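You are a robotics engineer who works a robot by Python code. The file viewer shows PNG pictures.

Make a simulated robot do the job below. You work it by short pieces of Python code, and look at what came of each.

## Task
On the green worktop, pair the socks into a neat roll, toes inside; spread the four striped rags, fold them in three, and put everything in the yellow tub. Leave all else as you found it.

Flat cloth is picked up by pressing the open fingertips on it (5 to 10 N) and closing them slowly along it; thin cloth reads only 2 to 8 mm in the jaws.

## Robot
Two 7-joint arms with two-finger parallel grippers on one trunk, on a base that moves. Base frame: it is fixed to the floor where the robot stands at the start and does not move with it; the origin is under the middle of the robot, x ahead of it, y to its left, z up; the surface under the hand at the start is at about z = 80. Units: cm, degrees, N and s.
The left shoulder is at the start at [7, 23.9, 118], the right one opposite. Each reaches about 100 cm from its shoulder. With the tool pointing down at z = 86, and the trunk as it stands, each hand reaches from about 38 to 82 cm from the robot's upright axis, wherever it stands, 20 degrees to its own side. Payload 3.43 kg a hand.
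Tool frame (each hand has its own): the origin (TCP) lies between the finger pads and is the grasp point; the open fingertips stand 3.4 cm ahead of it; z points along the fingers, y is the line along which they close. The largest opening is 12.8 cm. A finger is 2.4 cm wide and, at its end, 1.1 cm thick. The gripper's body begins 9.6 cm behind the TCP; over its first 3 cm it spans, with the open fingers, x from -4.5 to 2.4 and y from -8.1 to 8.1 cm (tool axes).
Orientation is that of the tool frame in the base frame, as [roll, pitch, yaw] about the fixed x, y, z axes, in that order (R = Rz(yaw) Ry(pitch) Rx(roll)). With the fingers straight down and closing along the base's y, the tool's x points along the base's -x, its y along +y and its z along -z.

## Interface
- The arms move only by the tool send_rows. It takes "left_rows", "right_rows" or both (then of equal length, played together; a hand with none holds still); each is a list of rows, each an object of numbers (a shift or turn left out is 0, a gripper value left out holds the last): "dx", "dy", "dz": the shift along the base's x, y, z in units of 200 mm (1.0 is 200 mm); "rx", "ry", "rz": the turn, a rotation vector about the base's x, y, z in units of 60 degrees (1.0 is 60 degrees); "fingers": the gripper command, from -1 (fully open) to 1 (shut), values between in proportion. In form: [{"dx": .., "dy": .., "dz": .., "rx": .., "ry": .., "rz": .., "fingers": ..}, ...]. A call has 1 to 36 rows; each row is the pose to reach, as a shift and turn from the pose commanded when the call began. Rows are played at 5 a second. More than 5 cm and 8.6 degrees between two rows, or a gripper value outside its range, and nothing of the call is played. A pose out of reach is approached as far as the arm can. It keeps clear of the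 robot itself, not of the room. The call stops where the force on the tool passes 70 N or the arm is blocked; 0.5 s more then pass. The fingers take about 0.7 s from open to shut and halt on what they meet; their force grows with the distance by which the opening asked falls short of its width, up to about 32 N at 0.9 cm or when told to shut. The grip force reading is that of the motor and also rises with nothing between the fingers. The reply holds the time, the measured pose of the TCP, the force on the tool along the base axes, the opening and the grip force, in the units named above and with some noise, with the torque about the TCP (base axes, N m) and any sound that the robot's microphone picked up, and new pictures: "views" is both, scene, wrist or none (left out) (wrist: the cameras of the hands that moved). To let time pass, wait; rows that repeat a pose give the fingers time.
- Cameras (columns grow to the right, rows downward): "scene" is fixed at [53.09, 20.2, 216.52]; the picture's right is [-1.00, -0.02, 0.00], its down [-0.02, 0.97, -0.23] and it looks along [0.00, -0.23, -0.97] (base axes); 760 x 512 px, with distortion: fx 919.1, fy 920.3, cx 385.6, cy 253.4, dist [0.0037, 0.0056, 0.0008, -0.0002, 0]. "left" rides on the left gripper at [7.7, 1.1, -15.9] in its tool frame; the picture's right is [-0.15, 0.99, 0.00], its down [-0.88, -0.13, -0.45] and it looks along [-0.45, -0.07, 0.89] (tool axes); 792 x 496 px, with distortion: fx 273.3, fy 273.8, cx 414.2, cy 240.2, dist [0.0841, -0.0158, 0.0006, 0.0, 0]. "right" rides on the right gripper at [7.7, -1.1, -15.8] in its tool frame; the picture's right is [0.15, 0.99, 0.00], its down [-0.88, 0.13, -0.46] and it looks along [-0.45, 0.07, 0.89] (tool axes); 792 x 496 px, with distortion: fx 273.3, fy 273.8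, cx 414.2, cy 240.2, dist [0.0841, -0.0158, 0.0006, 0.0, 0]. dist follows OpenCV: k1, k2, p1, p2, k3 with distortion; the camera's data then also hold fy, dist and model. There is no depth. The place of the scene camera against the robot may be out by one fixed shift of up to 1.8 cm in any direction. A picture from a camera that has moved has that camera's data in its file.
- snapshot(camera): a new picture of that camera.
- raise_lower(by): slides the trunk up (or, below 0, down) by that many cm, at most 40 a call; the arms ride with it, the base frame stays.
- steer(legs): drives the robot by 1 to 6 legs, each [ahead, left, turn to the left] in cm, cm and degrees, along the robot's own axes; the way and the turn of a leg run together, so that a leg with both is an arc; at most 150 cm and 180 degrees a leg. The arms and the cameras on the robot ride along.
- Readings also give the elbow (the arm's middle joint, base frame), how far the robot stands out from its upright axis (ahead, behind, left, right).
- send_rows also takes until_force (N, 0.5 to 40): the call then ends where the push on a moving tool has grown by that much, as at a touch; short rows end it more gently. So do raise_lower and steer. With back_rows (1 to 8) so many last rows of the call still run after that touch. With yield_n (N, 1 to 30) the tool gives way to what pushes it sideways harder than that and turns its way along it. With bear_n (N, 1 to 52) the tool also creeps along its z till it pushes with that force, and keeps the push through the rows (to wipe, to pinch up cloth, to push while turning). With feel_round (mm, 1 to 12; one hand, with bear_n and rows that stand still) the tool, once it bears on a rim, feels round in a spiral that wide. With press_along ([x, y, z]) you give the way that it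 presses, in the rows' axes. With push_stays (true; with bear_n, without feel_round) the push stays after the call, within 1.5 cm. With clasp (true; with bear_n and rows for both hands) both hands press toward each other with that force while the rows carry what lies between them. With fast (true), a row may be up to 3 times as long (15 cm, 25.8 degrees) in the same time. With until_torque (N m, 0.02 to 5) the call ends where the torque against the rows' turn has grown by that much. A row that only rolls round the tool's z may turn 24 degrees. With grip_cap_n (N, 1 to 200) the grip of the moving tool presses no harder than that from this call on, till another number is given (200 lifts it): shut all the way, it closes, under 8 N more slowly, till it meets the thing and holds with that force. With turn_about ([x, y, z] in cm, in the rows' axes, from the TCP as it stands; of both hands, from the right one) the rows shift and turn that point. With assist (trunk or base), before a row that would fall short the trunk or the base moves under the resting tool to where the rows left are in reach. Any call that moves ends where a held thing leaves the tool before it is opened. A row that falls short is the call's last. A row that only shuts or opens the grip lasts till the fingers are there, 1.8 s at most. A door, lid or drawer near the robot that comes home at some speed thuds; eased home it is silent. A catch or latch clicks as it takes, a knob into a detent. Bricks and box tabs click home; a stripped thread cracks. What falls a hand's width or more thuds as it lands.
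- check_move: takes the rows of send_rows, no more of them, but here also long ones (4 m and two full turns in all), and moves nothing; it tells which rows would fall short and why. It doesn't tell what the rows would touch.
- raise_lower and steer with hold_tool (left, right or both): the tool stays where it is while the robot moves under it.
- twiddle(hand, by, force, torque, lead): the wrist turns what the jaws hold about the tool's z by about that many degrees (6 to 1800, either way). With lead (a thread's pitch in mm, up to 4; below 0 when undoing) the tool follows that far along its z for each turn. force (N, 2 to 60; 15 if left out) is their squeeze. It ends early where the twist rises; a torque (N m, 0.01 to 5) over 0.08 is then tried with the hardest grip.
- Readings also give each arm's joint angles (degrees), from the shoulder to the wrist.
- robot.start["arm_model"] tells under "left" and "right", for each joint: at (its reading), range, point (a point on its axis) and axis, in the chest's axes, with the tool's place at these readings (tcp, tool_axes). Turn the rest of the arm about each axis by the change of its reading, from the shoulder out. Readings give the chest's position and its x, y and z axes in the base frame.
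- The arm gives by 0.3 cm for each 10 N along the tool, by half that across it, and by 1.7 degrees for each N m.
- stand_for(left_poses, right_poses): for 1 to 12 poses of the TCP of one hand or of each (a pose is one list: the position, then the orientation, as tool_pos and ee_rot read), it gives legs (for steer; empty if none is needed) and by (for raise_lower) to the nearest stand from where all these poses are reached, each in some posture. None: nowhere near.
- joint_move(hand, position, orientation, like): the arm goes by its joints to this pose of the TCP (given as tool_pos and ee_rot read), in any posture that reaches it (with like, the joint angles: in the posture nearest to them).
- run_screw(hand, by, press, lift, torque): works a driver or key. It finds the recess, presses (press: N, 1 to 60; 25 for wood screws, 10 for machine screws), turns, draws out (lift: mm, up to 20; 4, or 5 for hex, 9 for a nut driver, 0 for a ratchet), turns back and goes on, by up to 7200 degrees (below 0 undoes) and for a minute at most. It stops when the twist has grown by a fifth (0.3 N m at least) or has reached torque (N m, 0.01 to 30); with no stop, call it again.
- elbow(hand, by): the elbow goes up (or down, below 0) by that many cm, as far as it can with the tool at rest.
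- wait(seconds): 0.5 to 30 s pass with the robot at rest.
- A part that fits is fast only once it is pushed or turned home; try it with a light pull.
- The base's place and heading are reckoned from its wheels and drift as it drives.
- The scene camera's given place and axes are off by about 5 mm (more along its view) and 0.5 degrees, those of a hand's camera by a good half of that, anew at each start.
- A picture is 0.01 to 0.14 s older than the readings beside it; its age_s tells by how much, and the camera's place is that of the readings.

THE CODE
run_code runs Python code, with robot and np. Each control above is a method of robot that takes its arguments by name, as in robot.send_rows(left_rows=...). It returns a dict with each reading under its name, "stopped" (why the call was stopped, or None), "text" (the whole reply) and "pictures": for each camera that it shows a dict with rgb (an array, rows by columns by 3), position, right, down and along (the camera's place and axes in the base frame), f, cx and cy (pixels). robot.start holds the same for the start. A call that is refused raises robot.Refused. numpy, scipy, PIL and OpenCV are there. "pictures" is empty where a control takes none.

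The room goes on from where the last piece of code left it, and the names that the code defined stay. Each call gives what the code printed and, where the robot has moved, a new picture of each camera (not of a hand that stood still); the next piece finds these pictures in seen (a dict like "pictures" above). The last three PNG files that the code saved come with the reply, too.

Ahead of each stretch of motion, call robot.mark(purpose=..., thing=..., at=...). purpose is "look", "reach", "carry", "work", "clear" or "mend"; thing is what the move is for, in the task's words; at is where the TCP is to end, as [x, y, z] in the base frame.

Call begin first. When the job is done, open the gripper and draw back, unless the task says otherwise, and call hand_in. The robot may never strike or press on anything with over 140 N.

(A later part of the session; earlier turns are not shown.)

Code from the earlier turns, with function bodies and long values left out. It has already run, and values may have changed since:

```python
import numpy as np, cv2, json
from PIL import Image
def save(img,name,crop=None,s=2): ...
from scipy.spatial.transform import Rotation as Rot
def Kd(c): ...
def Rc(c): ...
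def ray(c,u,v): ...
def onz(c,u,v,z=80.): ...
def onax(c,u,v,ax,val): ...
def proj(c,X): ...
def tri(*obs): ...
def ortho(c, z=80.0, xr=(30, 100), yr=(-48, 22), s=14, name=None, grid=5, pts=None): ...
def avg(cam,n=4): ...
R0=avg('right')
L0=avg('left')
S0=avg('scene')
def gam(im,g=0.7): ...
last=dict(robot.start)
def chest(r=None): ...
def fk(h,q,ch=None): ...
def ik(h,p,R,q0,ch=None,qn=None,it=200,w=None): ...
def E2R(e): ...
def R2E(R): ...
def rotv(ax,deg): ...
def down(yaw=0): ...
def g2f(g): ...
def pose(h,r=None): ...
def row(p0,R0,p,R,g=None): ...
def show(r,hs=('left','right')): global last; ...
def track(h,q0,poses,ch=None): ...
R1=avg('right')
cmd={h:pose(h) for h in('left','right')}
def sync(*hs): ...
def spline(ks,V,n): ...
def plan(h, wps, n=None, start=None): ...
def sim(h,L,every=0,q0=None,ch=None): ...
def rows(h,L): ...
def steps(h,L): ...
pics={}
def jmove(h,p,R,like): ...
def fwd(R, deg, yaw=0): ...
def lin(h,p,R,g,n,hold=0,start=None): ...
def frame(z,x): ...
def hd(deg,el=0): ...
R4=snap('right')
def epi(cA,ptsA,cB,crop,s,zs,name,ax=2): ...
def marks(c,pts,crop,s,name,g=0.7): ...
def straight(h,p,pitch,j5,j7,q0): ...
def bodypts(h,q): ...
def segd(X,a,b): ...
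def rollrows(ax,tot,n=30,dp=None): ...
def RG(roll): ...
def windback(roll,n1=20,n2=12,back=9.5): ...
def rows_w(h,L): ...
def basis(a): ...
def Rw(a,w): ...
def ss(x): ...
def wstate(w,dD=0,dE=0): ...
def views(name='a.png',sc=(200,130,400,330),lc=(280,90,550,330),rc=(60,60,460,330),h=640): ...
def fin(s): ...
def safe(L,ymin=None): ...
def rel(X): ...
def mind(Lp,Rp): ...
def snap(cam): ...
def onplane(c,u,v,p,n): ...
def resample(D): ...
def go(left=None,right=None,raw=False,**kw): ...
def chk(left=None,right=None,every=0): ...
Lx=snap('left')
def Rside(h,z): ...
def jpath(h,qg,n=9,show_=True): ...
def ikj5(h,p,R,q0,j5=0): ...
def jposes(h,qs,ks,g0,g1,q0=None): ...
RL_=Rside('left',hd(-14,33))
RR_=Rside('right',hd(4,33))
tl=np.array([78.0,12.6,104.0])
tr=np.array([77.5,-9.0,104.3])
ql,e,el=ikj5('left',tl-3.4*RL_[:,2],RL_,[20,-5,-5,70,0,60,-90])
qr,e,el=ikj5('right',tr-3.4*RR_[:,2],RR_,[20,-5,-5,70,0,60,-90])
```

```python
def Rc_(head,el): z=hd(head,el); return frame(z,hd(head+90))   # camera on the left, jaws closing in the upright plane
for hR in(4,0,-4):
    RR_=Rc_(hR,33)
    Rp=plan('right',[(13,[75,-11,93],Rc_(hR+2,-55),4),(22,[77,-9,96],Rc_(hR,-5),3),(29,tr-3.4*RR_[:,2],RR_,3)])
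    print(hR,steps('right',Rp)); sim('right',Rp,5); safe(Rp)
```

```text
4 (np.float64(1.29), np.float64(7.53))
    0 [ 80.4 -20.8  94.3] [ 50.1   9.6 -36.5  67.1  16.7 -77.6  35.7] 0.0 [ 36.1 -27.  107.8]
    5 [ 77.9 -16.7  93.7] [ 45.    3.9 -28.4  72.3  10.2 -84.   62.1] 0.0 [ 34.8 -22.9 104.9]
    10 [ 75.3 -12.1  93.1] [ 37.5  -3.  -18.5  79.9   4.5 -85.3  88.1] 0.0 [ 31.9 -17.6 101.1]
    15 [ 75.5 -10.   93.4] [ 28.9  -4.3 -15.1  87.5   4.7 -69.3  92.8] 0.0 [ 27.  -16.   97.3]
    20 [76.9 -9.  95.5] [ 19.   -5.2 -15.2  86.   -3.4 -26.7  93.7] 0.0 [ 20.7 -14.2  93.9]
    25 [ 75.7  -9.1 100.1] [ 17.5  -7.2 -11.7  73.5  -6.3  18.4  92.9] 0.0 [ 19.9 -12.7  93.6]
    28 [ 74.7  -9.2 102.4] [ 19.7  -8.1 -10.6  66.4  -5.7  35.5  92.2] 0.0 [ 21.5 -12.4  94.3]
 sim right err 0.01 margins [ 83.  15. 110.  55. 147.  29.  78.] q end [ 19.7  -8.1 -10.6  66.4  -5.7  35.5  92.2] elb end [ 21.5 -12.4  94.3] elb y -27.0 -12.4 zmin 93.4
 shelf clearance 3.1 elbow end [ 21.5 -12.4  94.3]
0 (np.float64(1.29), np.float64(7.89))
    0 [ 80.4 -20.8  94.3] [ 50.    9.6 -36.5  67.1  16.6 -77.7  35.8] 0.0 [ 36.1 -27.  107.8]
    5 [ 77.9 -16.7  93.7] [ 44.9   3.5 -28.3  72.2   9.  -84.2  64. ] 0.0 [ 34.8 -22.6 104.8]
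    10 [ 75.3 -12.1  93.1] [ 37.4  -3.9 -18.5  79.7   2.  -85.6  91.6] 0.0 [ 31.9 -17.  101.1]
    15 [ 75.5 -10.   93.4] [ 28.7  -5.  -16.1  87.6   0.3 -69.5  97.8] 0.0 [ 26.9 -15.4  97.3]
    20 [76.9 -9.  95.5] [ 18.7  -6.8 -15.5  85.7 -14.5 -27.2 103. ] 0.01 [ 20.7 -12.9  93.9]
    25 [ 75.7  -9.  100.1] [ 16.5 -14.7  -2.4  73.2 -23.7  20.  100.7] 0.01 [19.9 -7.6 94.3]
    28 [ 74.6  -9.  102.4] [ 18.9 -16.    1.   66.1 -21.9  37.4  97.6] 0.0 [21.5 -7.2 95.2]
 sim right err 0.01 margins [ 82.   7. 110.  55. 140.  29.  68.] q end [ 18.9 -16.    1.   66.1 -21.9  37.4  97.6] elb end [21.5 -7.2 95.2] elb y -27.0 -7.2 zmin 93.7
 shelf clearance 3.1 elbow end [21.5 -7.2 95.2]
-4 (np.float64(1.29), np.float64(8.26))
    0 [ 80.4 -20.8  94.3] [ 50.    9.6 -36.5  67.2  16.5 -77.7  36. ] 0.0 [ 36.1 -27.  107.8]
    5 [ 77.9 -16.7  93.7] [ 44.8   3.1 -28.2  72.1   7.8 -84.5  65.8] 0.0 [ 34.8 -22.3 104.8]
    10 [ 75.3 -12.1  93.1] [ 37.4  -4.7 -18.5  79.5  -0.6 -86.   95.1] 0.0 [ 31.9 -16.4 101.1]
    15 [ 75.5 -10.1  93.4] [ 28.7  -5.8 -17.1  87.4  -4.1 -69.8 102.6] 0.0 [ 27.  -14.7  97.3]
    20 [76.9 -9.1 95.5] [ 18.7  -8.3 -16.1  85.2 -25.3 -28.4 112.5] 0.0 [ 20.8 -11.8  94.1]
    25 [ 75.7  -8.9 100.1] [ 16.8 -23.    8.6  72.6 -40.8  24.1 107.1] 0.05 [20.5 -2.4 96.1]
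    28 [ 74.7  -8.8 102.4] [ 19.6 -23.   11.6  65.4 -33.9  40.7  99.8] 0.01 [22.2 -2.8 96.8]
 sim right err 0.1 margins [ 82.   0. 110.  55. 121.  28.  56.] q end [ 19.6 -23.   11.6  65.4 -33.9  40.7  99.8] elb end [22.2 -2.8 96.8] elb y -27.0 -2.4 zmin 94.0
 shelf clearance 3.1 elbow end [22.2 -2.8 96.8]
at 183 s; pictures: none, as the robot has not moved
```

```python
RR_=Rc_(6,33); RL_=Rc_(-15,33)
Rp=plan('right',[(14,[75,-11,93],Rc_(7,-55),4),(26,[77,-9,96],Rc_(6,-5),3),(35,tr-3.4*RR_[:,2],RR_,3)])
def pathL(h1,e1,h2,z1):
    A=[]; p0,R0=cmd['left']; n1=24
    for i in range(1,n1+1):
        s=i/n1; s2=ss(s*1.6); w=465+(270-465)*s
        A.append((p0+(np.array([66,14,z1])-p0)*np.array([ss(s),ss(s),s2]),Rw(hd(-24+(h1+24)*s2,-12+(e1+12)*s2),w),2.6))
    A+=plan('left',[(5,[72,13.5,97.5],Rc_(h2,-2),3),(11,tl-3.4*RL_[:,2],RL_,3)],start=A[-1])
    return A
for h1,e1,h2,z1 in((-24,-35,-20,95),(-30,-30,-22,95),(-35,-25,-24,96)):
    Lp=pathL(h1,e1,h2,z1); print(h1,e1,h2,steps('left',Lp)); sim('left',Lp,6)
    print('  cam zmin',min((p+R@[8,0,-16])[2] for p,R,g in Lp).round(1))
```

```text
-24 -35 -20 (np.float64(1.6), np.float64(8.44))
    0 [43.1 16.  94. ] [-33.9   8.4 -14.2 135.4  -6.9 -23.1 102.8] 0.0 [-8.1 40.4 96. ]
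    6 [47.7 15.6 94.5] [-17.5  22.7 -26.4 138.2 -16.5 -49.5  77. ] 0.0 [ 5.3 47.9 94. ]
    12 [55.9 14.9 95. ] [ 11.3  35.7 -42.9 133.2  -2.5 -70.5  44.4] 0.0 [25.  52.5 98.2]
    18 [63.4 14.2 95. ] [ 31.9  42.  -59.6 122.9   3.9 -65.9   9.1] 0.0 [ 35.2  54.1 105.4]
    24 [66.8 13.9 95.3] [ 42.9  44.4 -73.1 118.   -0.8 -60.6 -19.1] 0.0 [ 39.2  54.5 109.8]
    30 [73.5 13.4 99.2] [ 26.8  32.8 -59.   95.5 -73.2 -46.1  20.6] 0.0 [ 33.5  48.6 100.4]
    34 [ 75.2  13.3 102.1] [  30.6   25.9  -60.9   78.2 -101.6  -60.1   44.4] 0.0 [35.8 43.4 99.7]
 sim left err 0.01 margins [32. 31. 73.  6. 62. 44. 69.] q end [  30.6   25.9  -60.9   78.2 -101.6  -60.1   44.4] elb end [35.8 43.4 99.7] elb y 40.4 54.5 zmin 94.0
  cam zmin 93.4
-30 -30 -22 (np.float64(1.6), np.float64(8.55))
    0 [43.1 16.  94. ] [-33.9   8.5 -14.2 135.3  -6.8 -23.  102.8] 0.0 [-8.1 40.4 96. ]
    6 [47.7 15.6 94.5] [-17.9  25.3 -26.4 137.1 -15.8 -44.3  78.2] 0.0 [ 5.5 49.6 94.7]
    12 [55.9 14.9 95. ] [ 10.8  40.8 -45.  132.   -3.8 -58.8  46.2] 0.0 [ 24.8  55.6 100.2]
    18 [63.4 14.2 95. ] [ 3.220e+01  4.600e+01 -6.280e+01  1.219e+02  1.000e-01 -5.450e+01
  1.090e+01] 0.0 [ 34.7  56.4 107. ]
    24 [66.8 13.9 95.3] [ 43.2  47.1 -75.8 116.9  -6.3 -51.2 -16.5] 0.0 [ 38.6  56.2 110.8]
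    30 [73.5 13.4 99.2] [ 26.4  33.1 -58.1  95.8 -73.2 -44.3  20.8] 0.0 [ 33.3  48.8 100.4]
    34 [ 75.2  13.3 102.1] [  30.1   25.7  -59.9   78.2 -102.3  -59.4   44.6] 0.0 [35.5 43.3 99.5]
 sim left err 0 margins [32. 32. 70.  7. 62. 56. 69.] q end [  30.1   25.7  -59.9   78.2 -102.3  -59.4   44.6] elb end [35.5 43.3 99.5] elb y 40.4 56.4 zmin 94.6
  cam zmin 93.4
-35 -25 -24 (np.float64(1.53), np.float64(8.64))
    0 [43.1 16.  94. ] [-33.9   8.6 -14.2 135.3  -6.8 -22.9 102.8] 0.0 [-8.1 40.5 96. ]
    6 [47.7 15.6 94.9] [-18.1  27.3 -26.3 136.6 -15.4 -40.1  79.2] 0.0 [ 5.8 51.  95.4]
    12 [55.9 14.9 95.9] [ 10.8  44.7 -46.3 131.2  -5.6 -49.1  48.4] 0.0 [ 24.8  57.9 102. ]
    18 [63.4 14.2 96. ] [ 32.7  49.1 -64.7 121.2  -4.3 -45.   13.7] 0.0 [ 34.3  58.2 108.4]
    24 [66.8 13.9 96.2] [ 43.7  49.4 -77.4 116.1 -12.2 -43.4 -12.8] 0.0 [ 38.1  57.5 111.7]
    30 [73.5 13.4 99. ] [ 26.4  33.6 -58.   95.9 -73.2 -42.8  21.3] 0.0 [ 33.3  49.2 100.6]
    34 [ 75.2  13.3 102.1] [  29.8   25.5  -59.4   78.2 -102.7  -59.1   44.7] 0.0 [35.4 43.2 99.4]
 sim left err 0 margins [32. 32. 68.  7. 61. 56. 69.] q end [  29.8   25.5  -59.4   78.2 -102.7  -59.1   44.7] elb end [35.4 43.2 99.4] elb y 40.5 58.3 zmin 95.0
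  cam zmin 93.4
at 183 s; pictures: none, as the robot has not moved
```

```python
SH={'left':np.array([11.7,31.2]),'right':np.array([3.3,-15.7])}
def tipw(h,k,x,y,z,el,g=None,head=None):
    if head is None: head={'left':-15,'right':6}[h]
    R=rotv([0,0,1],head)@Rc_(0,el)
    return (k,np.array([x,y,z])-3.4*R[:,2],R,g)
def cyc(h,start):
    y=9.7 if h=='left' else -9.7; hh=-22 if h=='left' else 9
    W=[tipw(h,4,85,y,108.3,35),tipw(h,10,66,y,116,38),tipw(h,16,46,y,121,45,head=hh),tipw(h,20,35,y,118,50,head=hh),tipw(h,26,42,y,108,10,head=hh),tipw(h,34,55,y,96,-45),tipw(h,40,66,y,86,-68,head=0),tipw(h,44,72.5,y,80.5,-75,head=0),
       tipw(h,48,73,y,80.2,-90,head=0),tipw(h,54,61,y,89,-65,head=0),tipw(h,60,47.5,y,81,-55,head=0),tipw(h,66,35,y,80,-45,head=0),tipw(h,72,47,y,89,-60,head=0),tipw(h,78,61,y,81.5,-90,head=0),tipw(h,86,75,y,100,-50,head=0),tipw(h,92,92,y,95,-30),tipw(h,98,80,y,82,-60,head=0),tipw(h,104,74,y,96,-40),tipw(h,116,76,y,125,45)]
    return plan(h,W,start=start)
qR=sim('right',Rp); _=sim('right',cyc('right',Rp[-1]),6,q0=qR)
Lp=pathL(-20,-20,-16,95); qL=sim('left',Lp,12); _=sim('left',cyc('left',Lp[-1]),6,q0=qL)
```

```text
sim right err 0 margins [ 84.  18. 110.  55. 147.  29.  80.] q end [ 20.5  -4.6 -15.4  66.4   1.   35.4  90.2] elb end [ 21.6 -14.7  94.3] elb y -27.1 -14.7 zmin 93.4
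    0 [ 76.2  -9.4 103. ] [ 23.   -5.  -15.3  63.4   1.1  36.3  90.4] 0.0 [ 23.3 -14.8  95.1]
    6 [ 75.2 -10.  110.2] [ 22.1  -4.3 -15.1  75.5   1.2  28.3  90.7] 0.0 [ 22.6 -15.2  94.8]
    12 [ 53.3 -10.  117. ] [ -3.    1.8 -17.1 118.5   0.8  16.   90.2] 0.0 [  4.  -16.4  90.1]
    18 [ 34.  -10.  116.4] [-27.4   8.5 -18.3 131.9  -0.4  35.9  88.9] 0.0 [-14.2 -18.1  93.8]
    24 [ 37.4 -10.2 108.7] [-32.5  10.3 -16.4 139.4   0.4   2.   89.1] 0.0 [-17.7 -19.   95.6]
    30 [ 46.9 -10.1 101.9] [ -7.4   2.2 -17.3 144.    0.3 -73.6  89.8] 0.43 [  0.8 -16.1  90.2]
    36 [58.7 -9.8 93.9] [  17.2   -6.4  -15.6  114.5   -3.2 -101.3   92.2] 0.0 [ 19.6 -13.   93.5]
    42 [70.6 -9.7 84.4] [ 34.4  -9.9 -11.9  71.4  -2.7 -90.2  94.7] 0.0 [ 30.7 -12.6 100.2]
    48 [72.3 -9.7 84.2] [ 49.  -11.8  -9.4  44.9  -0.7 -93.5  94.9] 0.0 [ 38.  -12.6 108.1]
    54 [57.2 -9.7 91.5] [  16.1   -6.9  -16.   112.9   -5.2 -103.3   94.3] 0.0 [ 18.9 -12.5  93.2]
    60 [43.  -9.7 83.4] [-12.2   0.5 -19.7 127.5  -8.6 -79.3  96.9] 0.0 [ -2.5 -14.1  90.5]
    66 [33.2 -9.7 83.1] [-30.8   5.4 -21.  135.1 -13.6 -60.7 100.1] 0.0 [-16.2 -15.3  94.7]
    72 [47.8 -9.7 91.4] [   5.9   -6.6  -17.   127.5   -7.7 -109.7   92.2] 0.0 [ 11.7 -11.4  91.2]
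    78 [62.8 -9.7 85.7] [  32.8  -11.4   -9.7   77.6   -4.5 -110.7   92.6] 0.0 [ 29.8 -11.4  99.7]
    84 [ 71.   -9.7 101.8] [ 34.4 -11.4 -11.6  97.3  -5.6 -98.1  92.7] 0.0 [ 30.8 -11.5 100.4]
    90 [ 88.1 -10.   98. ] [ 42.3  -8.7 -11.1  62.9   2.9 -47.   88.2] 0.0 [ 34.8 -14.3 104. ]
    96 [80.1 -9.7 85.6] [ 40.2 -10.9 -10.2  58.1  -3.8 -67.5  94.3] 0.0 [ 33.9 -12.5 103.2]
    102 [ 71.7 -10.   95.7] [ 25.6  -7.7 -12.   97.1   0.  -78.3  88.2] 0.0 [ 25.2 -13.3  96.3]
    108 [ 72.2 -10.  110.4] [ 18.1  -5.2 -13.  108.6   3.6 -40.3  85.6] 0.0 [ 20.1 -14.2  93.6]
    114 [ 73.5 -10.  121.9] [ 24.6  -3.8 -16.1  88.7   6.9  18.7  85.8] 0.0 [ 24.2 -15.8  95.6]
    115 [ 73.6 -10.  122.6] [ 25.7  -4.  -16.2  86.7   6.9  22.5  86. ] 0.0 [ 24.9 -15.8  96. ]
 sim right err 2.37 margins [ 33.  11. 126.   0. 150.   0.  71.] q end [ 25.7  -4.  -16.2  86.7   6.9  22.5  86. ] elb end [ 24.9 -15.8  96. ] elb y -19.0 -11.1 zmin 90.1
    0 [43.1 16.  94. ] [-34.    8.3 -14.2 135.2  -7.  -22.7 102.8] 0.0 [-8.2 40.3 96. ]
    12 [55.9 14.9 95. ] [ 1.000e-01  3.070e+01 -3.830e+01  1.298e+02 -2.350e+01 -5.490e+01
  4.860e+01] 0.0 [17.8 50.6 95.2]
    24 [66.8 13.9 95.3] [ 32.5  41.4 -67.8 116.  -23.6 -58.5 -11.2] 0.0 [ 35.3  53.5 105. ]
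    34 [ 75.2  13.3 102.1] [  31.5   26.4  -62.8   78.2 -100.2  -61.3   44.2] 0.0 [ 36.2  43.6 100.1]
 sim left err 0.01 margins [32. 31. 79.  9. 64. 54. 69.] q end [  31.5   26.4  -62.8   78.2 -100.2  -61.3   44.2] elb end [ 36.2  43.6 100.1] elb y 40.3 53.9 zmin 93.6
    0 [ 76.7  12.7 102.8] [  33.2   25.2  -62.8   75.9 -100.2  -60.7   45.1] 0.0 [ 37.2  42.6 100.5]
    6 [ 75.3  10.4 110.3] [ 34.2  25.6 -59.8  86.5 -96.5 -57.6  34.8] 0.0 [ 37.8  42.8 101.1]
    12 [ 53.4  10.5 117. ] [ 19.1  32.1 -62.7 123.  -99.  -61.4  11.2] 0.0 [28.8 48.9 97.9]
    18 [ 34.1  10.5 116.4] [   6.    31.7  -76.9  131.  -126.   -68.3    8.8] 0.0 [19.9 50.  95.3]
    24 [ 37.6  10.9 108.7] [ -2.5  34.4 -72.3 138.9 -94.5 -62.6  -8.4] 0.0 [14.9 52.7 96. ]
    30 [ 47.   10.6 101.9] [ 11.7  27.  -57.5 144.  -25.8 -90.3 -41.2] 2.66 [24.3 46.3 94.9]
    36 [58.7  9.9 93.9] [  25.6   16.1  -40.8  120.4    7.3 -106.3  -42. ] 0.0 [33.4 37.4 96.6]
    42 [70.6  9.7 84.4] [ 35.4   9.7 -35.2  82.5  16.  -94.4 -47.6] 0.0 [ 39.   31.8 100. ]
    48 [72.3  9.7 84.2] [ 44.5   5.8 -32.   63.5  25.3 -99.3 -54.3] 0.0 [ 43.6  28.2 104.6]
    54 [57.2  9.7 91.5] [  24.9   13.9  -41.7  117.6    6.1 -110.   -36.5] 0.0 [32.8 35.8 96. ]
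    60 [43.   9.7 83.4] [   6.4   18.   -58.   126.   -19.8 -100.   -25.4] 0.0 [19.8 40.6 92. ]
    66 [33.2  9.7 83.1] [ -3.5  18.6 -70.1 128.8 -41.3 -99.1 -19.4] 0.0 [12.2 42.1 91.5]
    72 [47.8  9.7 91.4] [   9.     2.6  -34.5  129.4  -11.7 -115.   -51.8] 0.93 [21.  29.8 91.2]
    78 [62.8  9.7 85.7] [  27.1  -14.2   -1.1   87.8  -13.7 -114.2  -78.2] 0.0 [31.3 17.  97.7]
    84 [ 71.    9.7 101.8] [  30.2  -12.2   -8.7  105.4  -19.  -103.   -77.5] 0.0 [33.5 17.7 98.7]
    90 [88.2 10.4 98. ] [ 34.6  -0.7  -8.2  79.   -0.8 -54.6 -84.2] 0.0 [38.1 25.6 99.7]
    96 [80.1  9.8 85.6] [ 32.9  -8.1  -5.4  72.5 -12.9 -75.2 -73.1] 0.0 [35.9 20.5 99.3]
    102 [71.8 10.3 95.7] [ 20.3  -4.9  -9.1 106.8  -5.5 -82.4 -84.8] 0.0 [28.5 24.  94.3]
    108 [ 72.3  10.4 110.4] [ 12.9  -1.8 -11.3 117.3  -8.6 -43.5 -84.5] 0.0 [23.8 27.1 92.1]
    114 [ 73.6  10.3 121.9] [ 17.4  -8.1  -3.8  98.9 -13.4  15.4 -82.8] 0.0 [26.1 22.3 93.7]
    115 [ 73.7  10.3 122.6] [ 18.4  -8.5  -3.2  97.2 -13.3  19.  -83.1] 0.0 [26.8 21.9 94. ]
 sim left err 3.45 margins [62.  8. 69.  0. 36.  0. 86.] q end [ 18.4  -8.5  -3.2  97.2 -13.3  19.  -83.1] elb end [26.8 21.9 94. ] elb y 16.9 52.7 zmin 91.2
at 183 s; pictures: none, as the robot has not moved
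```

```python
import inspect
chk(Lp,Rp)
print(safe(Rp)); print(mind(Lp,Rp))
sim('left',Lp,6); sim('right',Rp,6)
c=snap('scene'); Image.fromarray(cv2.resize(gam(c['rgb'],0.7),None,fx=1.8,fy=1.8,interpolation=cv2.INTER_CUBIC)).save('a.png')
l=snap('left'); r_=snap('right')
Image.fromarray(np.vstack([gam(l['rgb'],0.7),gam(r_['rgb'],0.7)])).save('b.png')
```

```text
steps left 35 (np.float64(1.6), np.float64(8.13))
 sim left err 0.01 margins [32. 31. 79.  9. 64. 54. 69.] q end [  31.5   26.4  -62.8   78.2 -100.2  -61.3   44.2] elb end [ 36.2  43.6 100.1] elb y 40.3 53.9 zmin 93.6
 steps right 35 (np.float64(1.12), np.float64(6.94))
 sim right err 0 margins [ 84.  18. 110.  55. 147.  29.  80.] q end [ 20.5  -4.6 -15.4  66.4   1.   35.4  90.2] elb end [ 21.6 -14.7  94.3] elb y -27.1 -14.7 zmin 93.4
 check: every row is in reach
 shelf clearance 3.1 elbow end [ 21.6 -14.7  94.3]
3.0618270079252827
[37. 36. 34. 32. 30. 28. 26. 25. 23. 22. 21. 20. 20. 19. 19. 19. 19. 19.
 19. 18. 17. 17. 16. 16. 16. 15. 15. 14. 14. 14. 14. 14. 14. 14. 14.]
    0 [43.1 16.  94. ] [-34.    8.3 -14.2 135.2  -7.  -22.7 102.8] 0.0 [-8.2 40.3 96. ]
    6 [47.7 15.6 94.5] [-22.   18.5 -23.5 134.9 -23.3 -37.8  78.4] 0.0 [ 1.5 45.6 93.9]
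    12 [55.9 14.9 95. ] [ 1.000e-01  3.070e+01 -3.830e+01  1.298e+02 -2.350e+01 -5.490e+01
  4.860e+01] 0.0 [17.8 50.6 95.2]
    18 [63.4 14.2 95. ] [ 20.3  38.5 -54.4 120.9 -21.  -57.7  16.4] 0.0 [ 29.7  53.  100.8]
    24 [66.8 13.9 95.3] [ 32.5  41.4 -67.8 116.  -23.6 -58.5 -11.2] 0.0 [ 35.3  53.5 105. ]
    30 [73.5 13.4 99.2] [ 27.7  32.5 -60.4  96.7 -68.4 -49.5  16.3] 0.0 [ 34.   48.3 100.6]
    34 [ 75.2  13.3 102.1] [  31.5   26.4  -62.8   78.2 -100.2  -61.3   44.2] 0.0 [ 36.2  43.6 100.1]
 sim left err 0.01 margins [32. 31. 79.  9. 64. 54. 69.] q end [  31.5   26.4  -62.8   78.2 -100.2  -61.3   44.2] elb end [ 36.2  43.6 100.1] elb y 40.3 53.9 zmin 93.6
    0 [ 80.4 -20.8  94.3] [ 50.1   9.7 -36.6  67.1  16.8 -77.6  35.4] 0.0 [ 36.1 -27.1 107.9]
    6 [ 77.6 -16.1  93.6] [ 44.2   3.4 -27.3  73.1  10.2 -84.3  64.9] 0.0 [ 34.5 -22.5 104.4]
    12 [ 75.1 -11.4  93. ] [ 35.9  -3.6 -17.   81.6   5.4 -83.7  90.1] 0.0 [ 31.  -17.1 100.4]
    18 [75.8 -9.8 93.7] [ 27.2  -3.8 -15.1  88.4   5.8 -63.9  91.5] 0.0 [ 25.9 -16.1  96.6]
    24 [77.  -9.  95.6] [ 19.1  -4.  -15.6  85.5   1.2 -24.5  90.3] 0.0 [ 20.6 -15.1  93.8]
    30 [75.7 -9.2 99.9] [ 18.3  -3.9 -15.7  73.9   0.9  17.2  90.1] 0.0 [ 20.1 -15.   93.6]
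    34 [ 74.7  -9.3 102.4] [ 20.5  -4.6 -15.4  66.4   1.   35.4  90.2] 0.0 [ 21.6 -14.7  94.3]
 sim right err 0 margins [ 84.  18. 110.  55. 147.  29.  80.] q end [ 20.5  -4.6 -15.4  66.4   1.   35.4  90.2] elb end [ 21.6 -14.7  94.3] elb y -27.1 -14.7 zmin 93.4
at 183 s; pictures: scene, a.png, b.png
```

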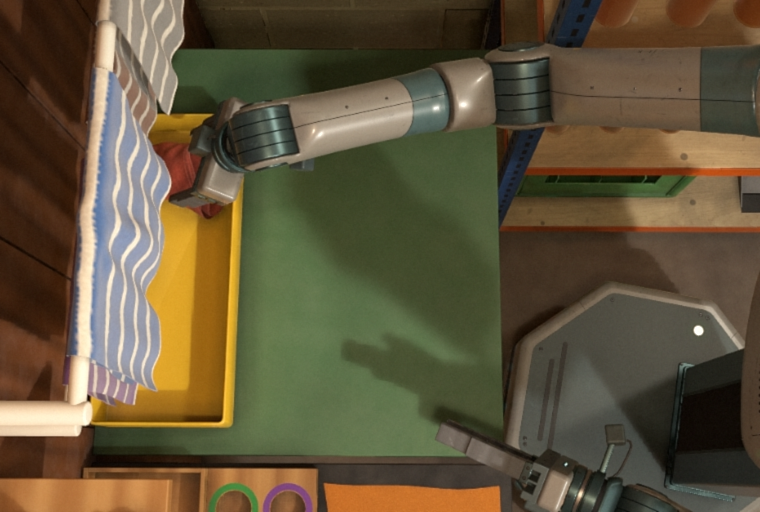

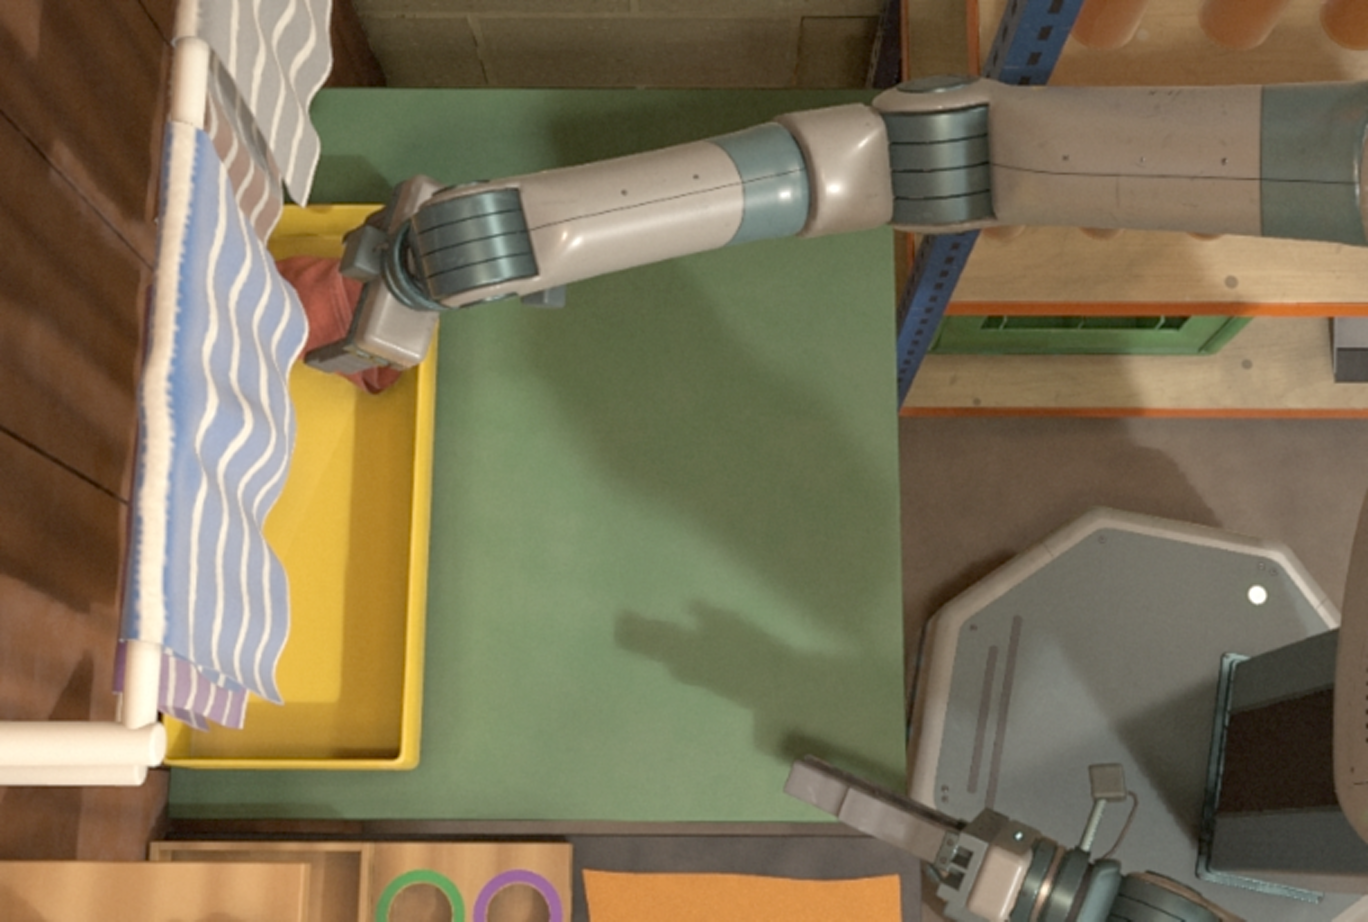

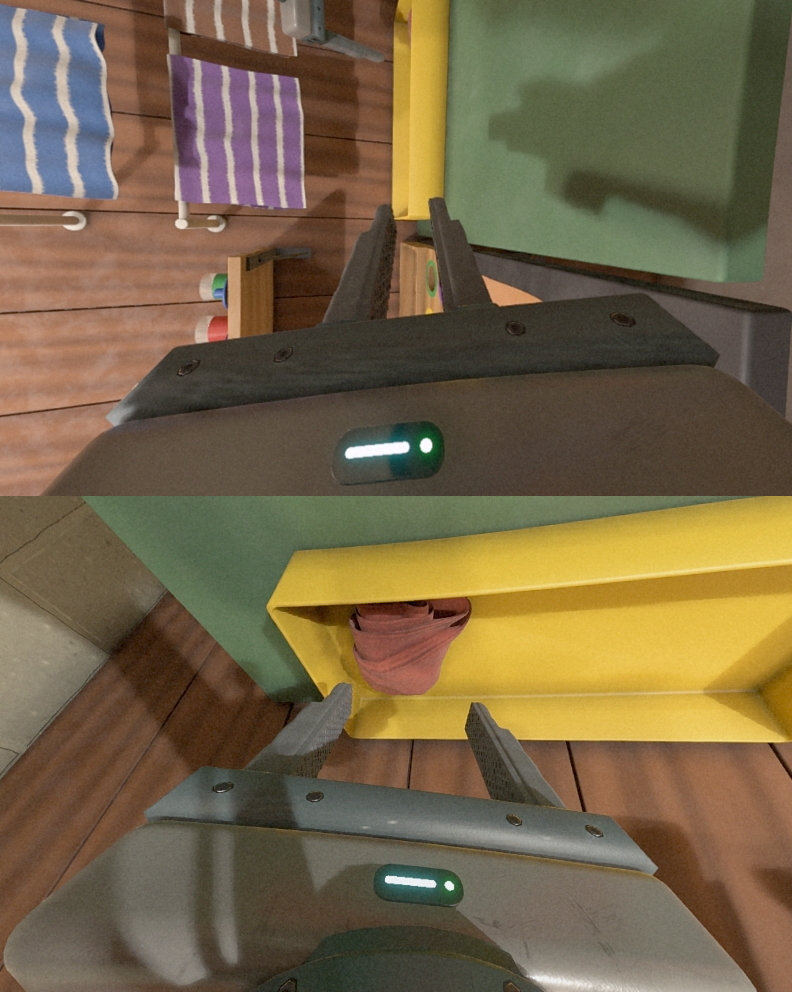

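```python
robot.mark(purpose='reach',thing='purple striped rag',at=[75.2,13.3,102.1])
r=go(Lp,Rp)
l=snap('left'); r_=snap('right'); pics['left']=l; pics['right']=r_
Image.fromarray(np.vstack([cv2.resize(gam(l['rgb'],0.7)[0:330,130:690],None,fx=2,fy=2,interpolation=cv2.INTER_CUBIC),cv2.resize(gam(r_['rgb'],0.7)[0:330,130:690],None,fx=2,fy=2,interpolation=cv2.INTER_CUBIC)])).save('b.png')
```

```text
t 190.8 stopped: None chest [1.23, 8.97, 133.03]
  L [75.24, 13.52, 102.19] [57.1, 0.2, 75.0] F [2.4, -1.7, 2.3] gap 2.89 gf 0.0 q [30.5, 26.8, -61.5, 80.0, -100.7, -60.6, 43.4] elb [35.9, 44.0, 99.8]
  R [74.68, -9.13, 102.43] [56.9, 0.3, 95.8] F [1.9, 2.4, -2.3] gap 3.14 gf 0.0 q [19.7, -4.9, -15.0, 68.1, 0.0, 34.9, 90.3] elb [21.3, -14.4, 94.0]
   left joints allow a turn about the tool's z of : [250.0, -120.0]
   right joints allow a turn about the tool's z of : [110.0, -30.0]
at 191 s; pictures: scene, right, left, b.png
```

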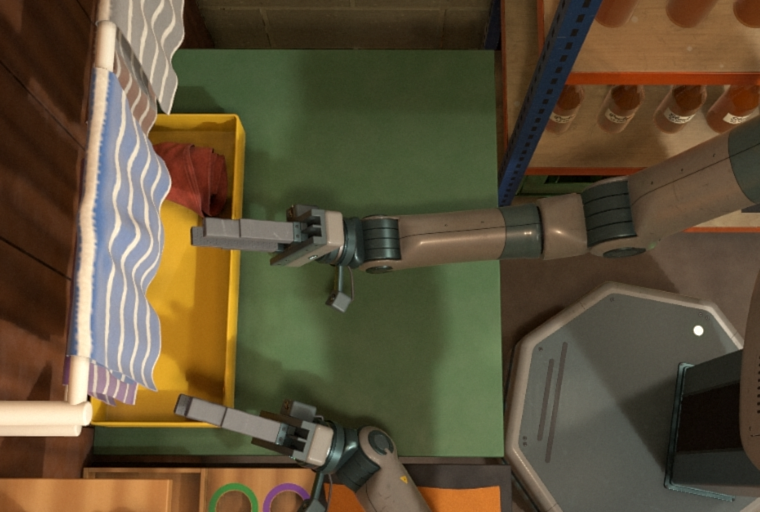

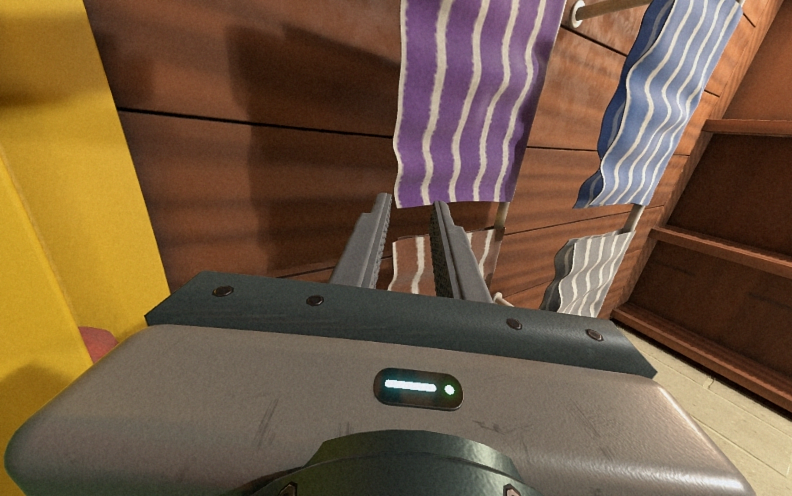

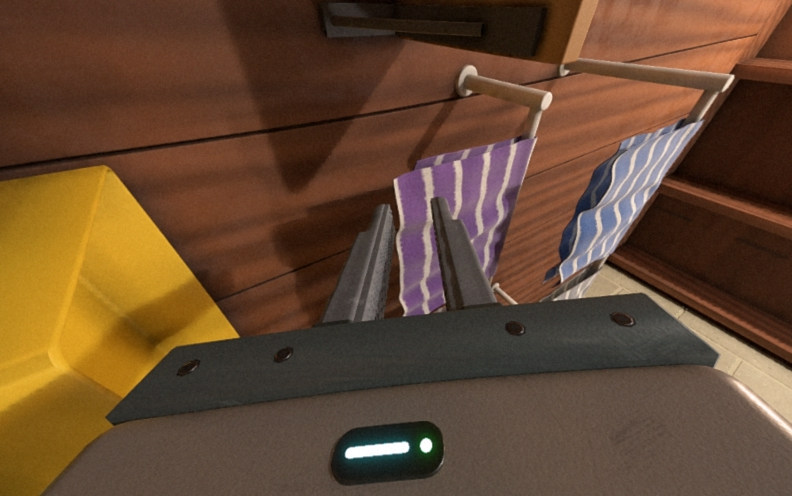

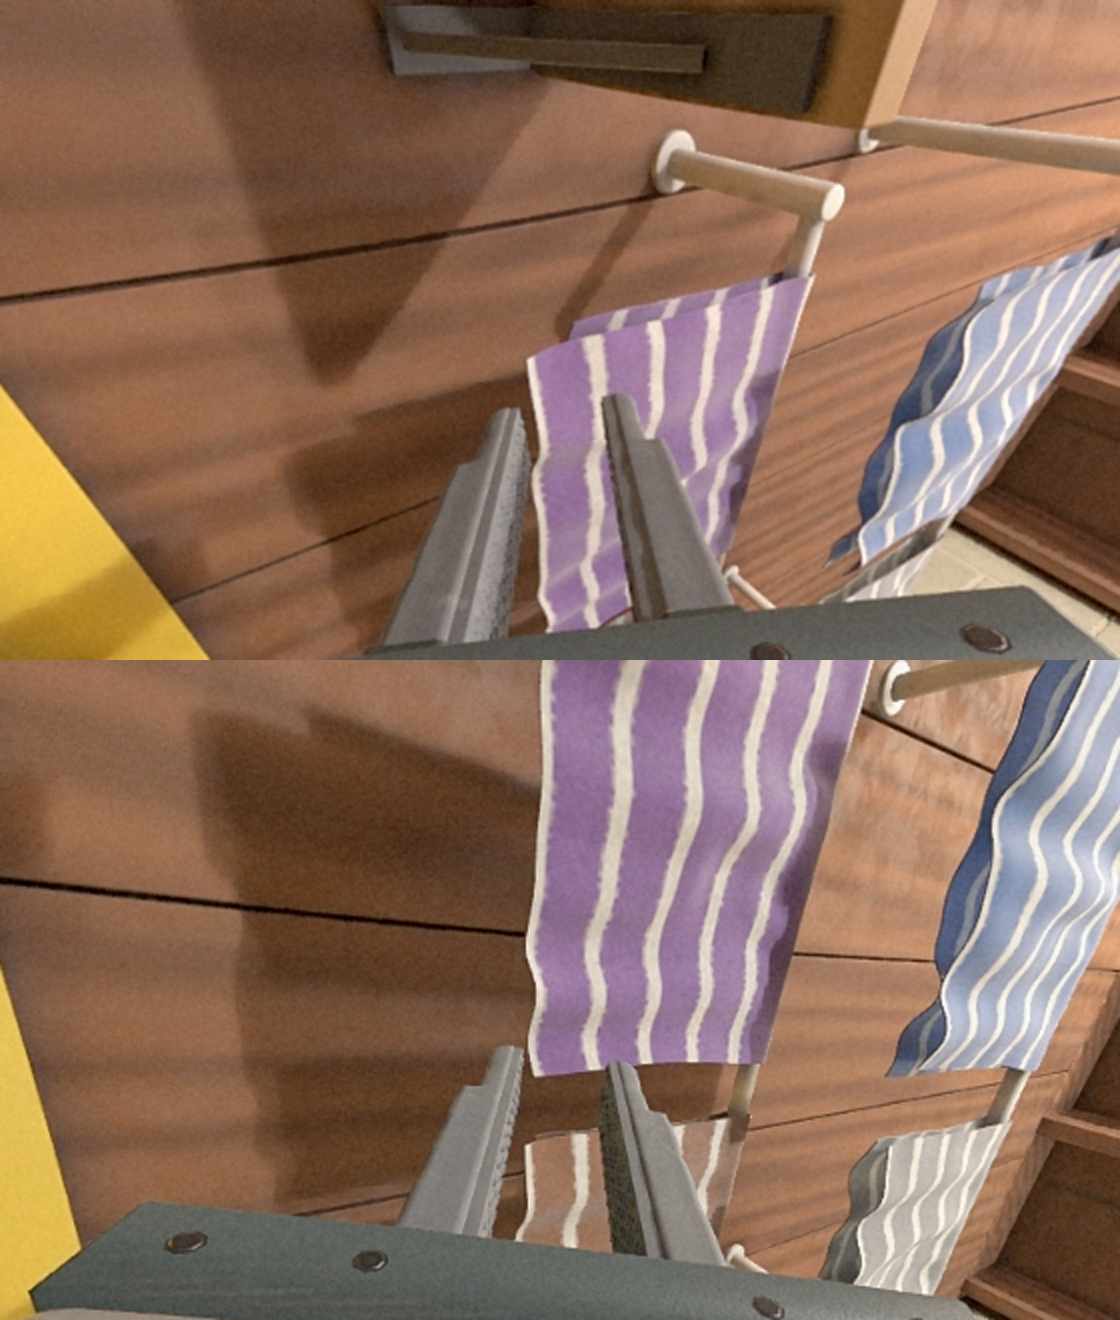

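```python
cL=pics['left']; cR=pics['right']; cS=snap('scene'); pre={'L':cL,'R':cR,'S':cS}
for nm,P in dict(pL=(83.1,12.8,105.7),pR=(82.85,-10.2,106.3),bL=(75.06,12.9,127.8),bR=(75,-10,128),brL=(84,-14.4,106.7),gL=(75,-15,128)).items():
    print(nm,[proj(c,np.array([P]))[0].round(1) for c in (cL,cR,cS)])
def crop(c,box,s,g=0.7,step=10):
    im=cv2.resize(gam(c['rgb'],g)[box[1]:box[3],box[0]:box[2]],None,fx=s,fy=s,interpolation=cv2.INTER_CUBIC).copy()
    for u in range((box[0]//step+1)*step,box[2],step):
        X=int((u-box[0]+.5)*s); cv2.line(im,(X,0),(X,6),(255,255,0),1)
        if u%(2*step)==0: cv2.putText(im,str(u),(X-12,18),0,.4,(255,255,0),1)
    for v in range((box[1]//step+1)*step,box[3],step):
        Y=int((v-box[1]+.5)*s); cv2.line(im,(0,Y),(6,Y),(255,255,0),1)
        if v%(2*step)==0: cv2.putText(im,str(v),(8,Y+4),0,.4,(255,255,0),1)
    return im
Image.fromarray(np.vstack([crop(cL,(370,110,720,320),4),crop(cR,(370,120,720,330),4)])).save('a.png')
Image.fromarray(crop(cS,(40,340,220,440),7)).save('b.png')
print(cL['position'],cR['position'])
```

```text
pL [array([398. , 183.8]), array([ 418. , -172.2]), array([136.2, 402.2])]
pR [array([408.3, 328.2]), array([400.4, 210.7]), array([152.4, 215.1])]
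bL [array([625.3, 154.2]), array([709.7, -71.4]), array([159.1, 387.1])]
bR [array([552.3, 297.4]), array([598.9, 212.9]), array([176.8, 159.7])]
brL [array([406.8, 337. ]), array([395.1, 245.6]), array([145.1, 181.7])]
gL [array([542.9, 316.6]), array([583.9, 252.7]), array([180.3, 113.5])]
[63.79 24.65 94.53] [61.31 -2.81 92.73]
at 191 s; pictures: a.png, b.png
```

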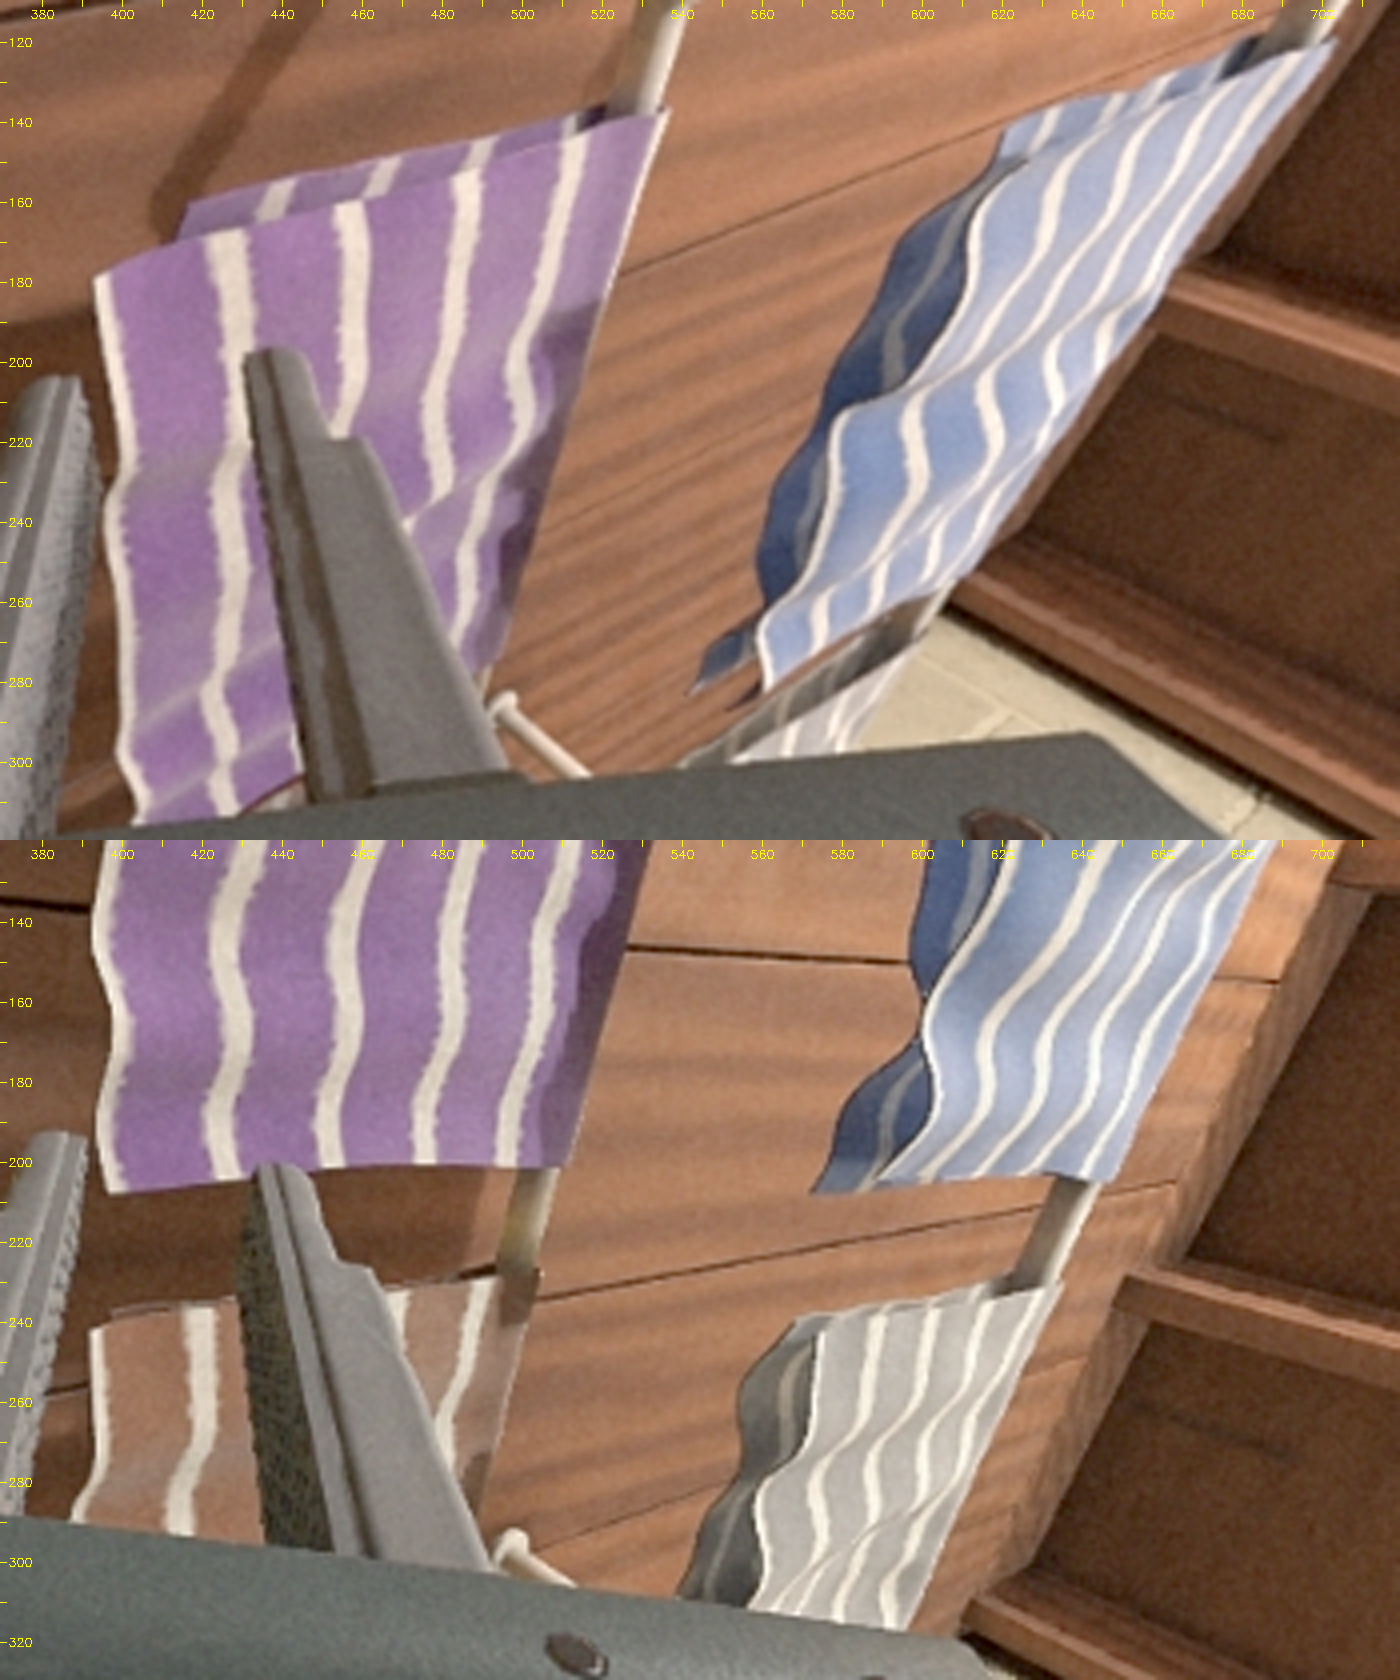

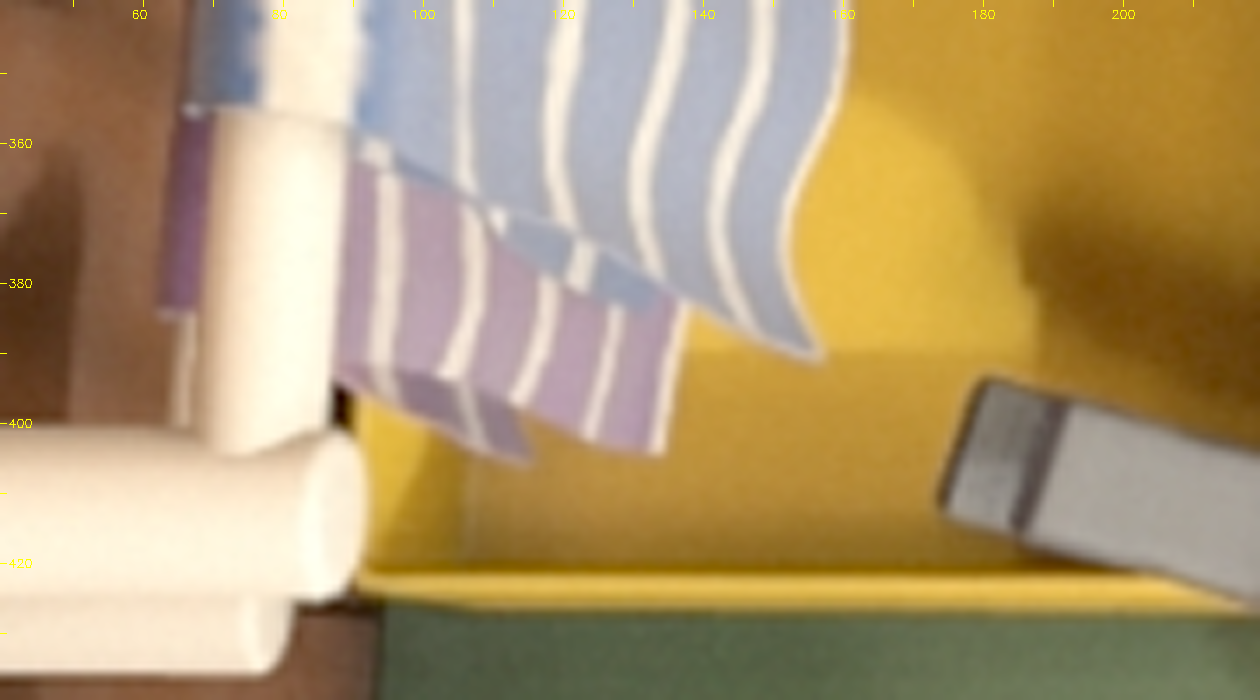

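```python
print('pL',tri((cL,393,179),(cS,134.5,404.3)))
print('pLback',tri((cL,416.5,160),(cS,115.5,405.7)))
print('bL',tri((cL,626,148.5),(cS,157.2,391)))
print('bLback',tri((cL,620,141.5),(cS,133,384)))
print('bRback',tri((cL,541.5,283),(cR,572,207.5)))
print('bR',tri((cL,551,287),(cR,586,207)))
for x in (82.5,83,83.5,84): print(x,onax(cR,396.5,207.7,0,x) if True else '', onax(cL,393,179,0,x), onax(cR,392,241.7,0,x+1))
for h in('left','right'):
    p,R=pose(h); g=last[h+'_finger_gap']
    P=[p+R@np.array([sx*1.2,sy*(g/2+t),3.4]) for sx in(1,-1) for sy in(1,-1) for t in(0,1.1)]
    print(h,np.array(P).round(1)[[0,2]],proj(cS,np.array(P)).round(1).tolist()); print(proj(pre[h[0].upper()],np.array(P)).round(1).tolist())
Image.fromarray(crop(cS,(140,70,260,260),6)).save('b.png')
```

```text
pL (array([ 83.41,  13.11, 105.41]), [0.1, 0.1])
pLback (array([ 84.68,  13.57, 108.81]), [0.13, 0.13])
bL (array([ 75.24,  13.33, 127.88]), [0.07, 0.07])
bLback (array([ 76.93,  12.97, 130.38]), [0.11, 0.11])
bRback (array([ 78.22, -10.41, 129.38]), [0.34, 0.34])
bR (array([ 76.7 ,  -9.94, 129.43]), [0.36, 0.36])
82.5 [ 82.5         -9.75420698 105.62683164] [ 82.5         13.75840494 104.88619907] [ 83.5        -13.64866551 105.99391435]
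83 [ 83.          -9.91806274 105.93114574] [ 83.          13.46734147 105.16295479] [ 84.         -13.8928896  106.29278579]
83.5 [ 83.5        -10.0819185  106.23545984] [ 83.5         13.176278   105.43971051] [ 84.5        -14.1371137  106.59165722]
84 [ 84.         -10.24577425 106.53977394] [ 84.          12.88521453 105.71646623] [ 85.         -14.3813378  106.89052866]
left [[ 77.6  14.2 105.2]
 [ 79.1  13.7 102.8]] [[182.7, 414.9], [185.8, 415.8], [174.8, 412.4], [171.9, 411.5], [189.2, 395.3], [192.4, 396.1], [181.2, 393.3], [178.3, 392.6]]
[[431.2, 199.2], [446.1, 197.0], [392.4, 204.6], [377.8, 206.6], [434.8, 228.6], [449.0, 226.7], [398.0, 233.5], [384.2, 235.4]]
right [[ 76.5  -7.7 105.6]
 [ 78.2  -7.6 103. ]] [[202.8, 236.7], [206.2, 234.5], [193.3, 242.9], [190.1, 245.0], [202.1, 218.2], [205.5, 215.8], [192.7, 224.7], [189.5, 227.0]]
[[438.6, 203.1], [453.2, 205.2], [396.4, 197.2], [381.4, 195.0], [432.8, 232.2], [446.7, 234.0], [392.8, 226.8], [378.6, 224.9]]
at 191 s; pictures: b.png
```

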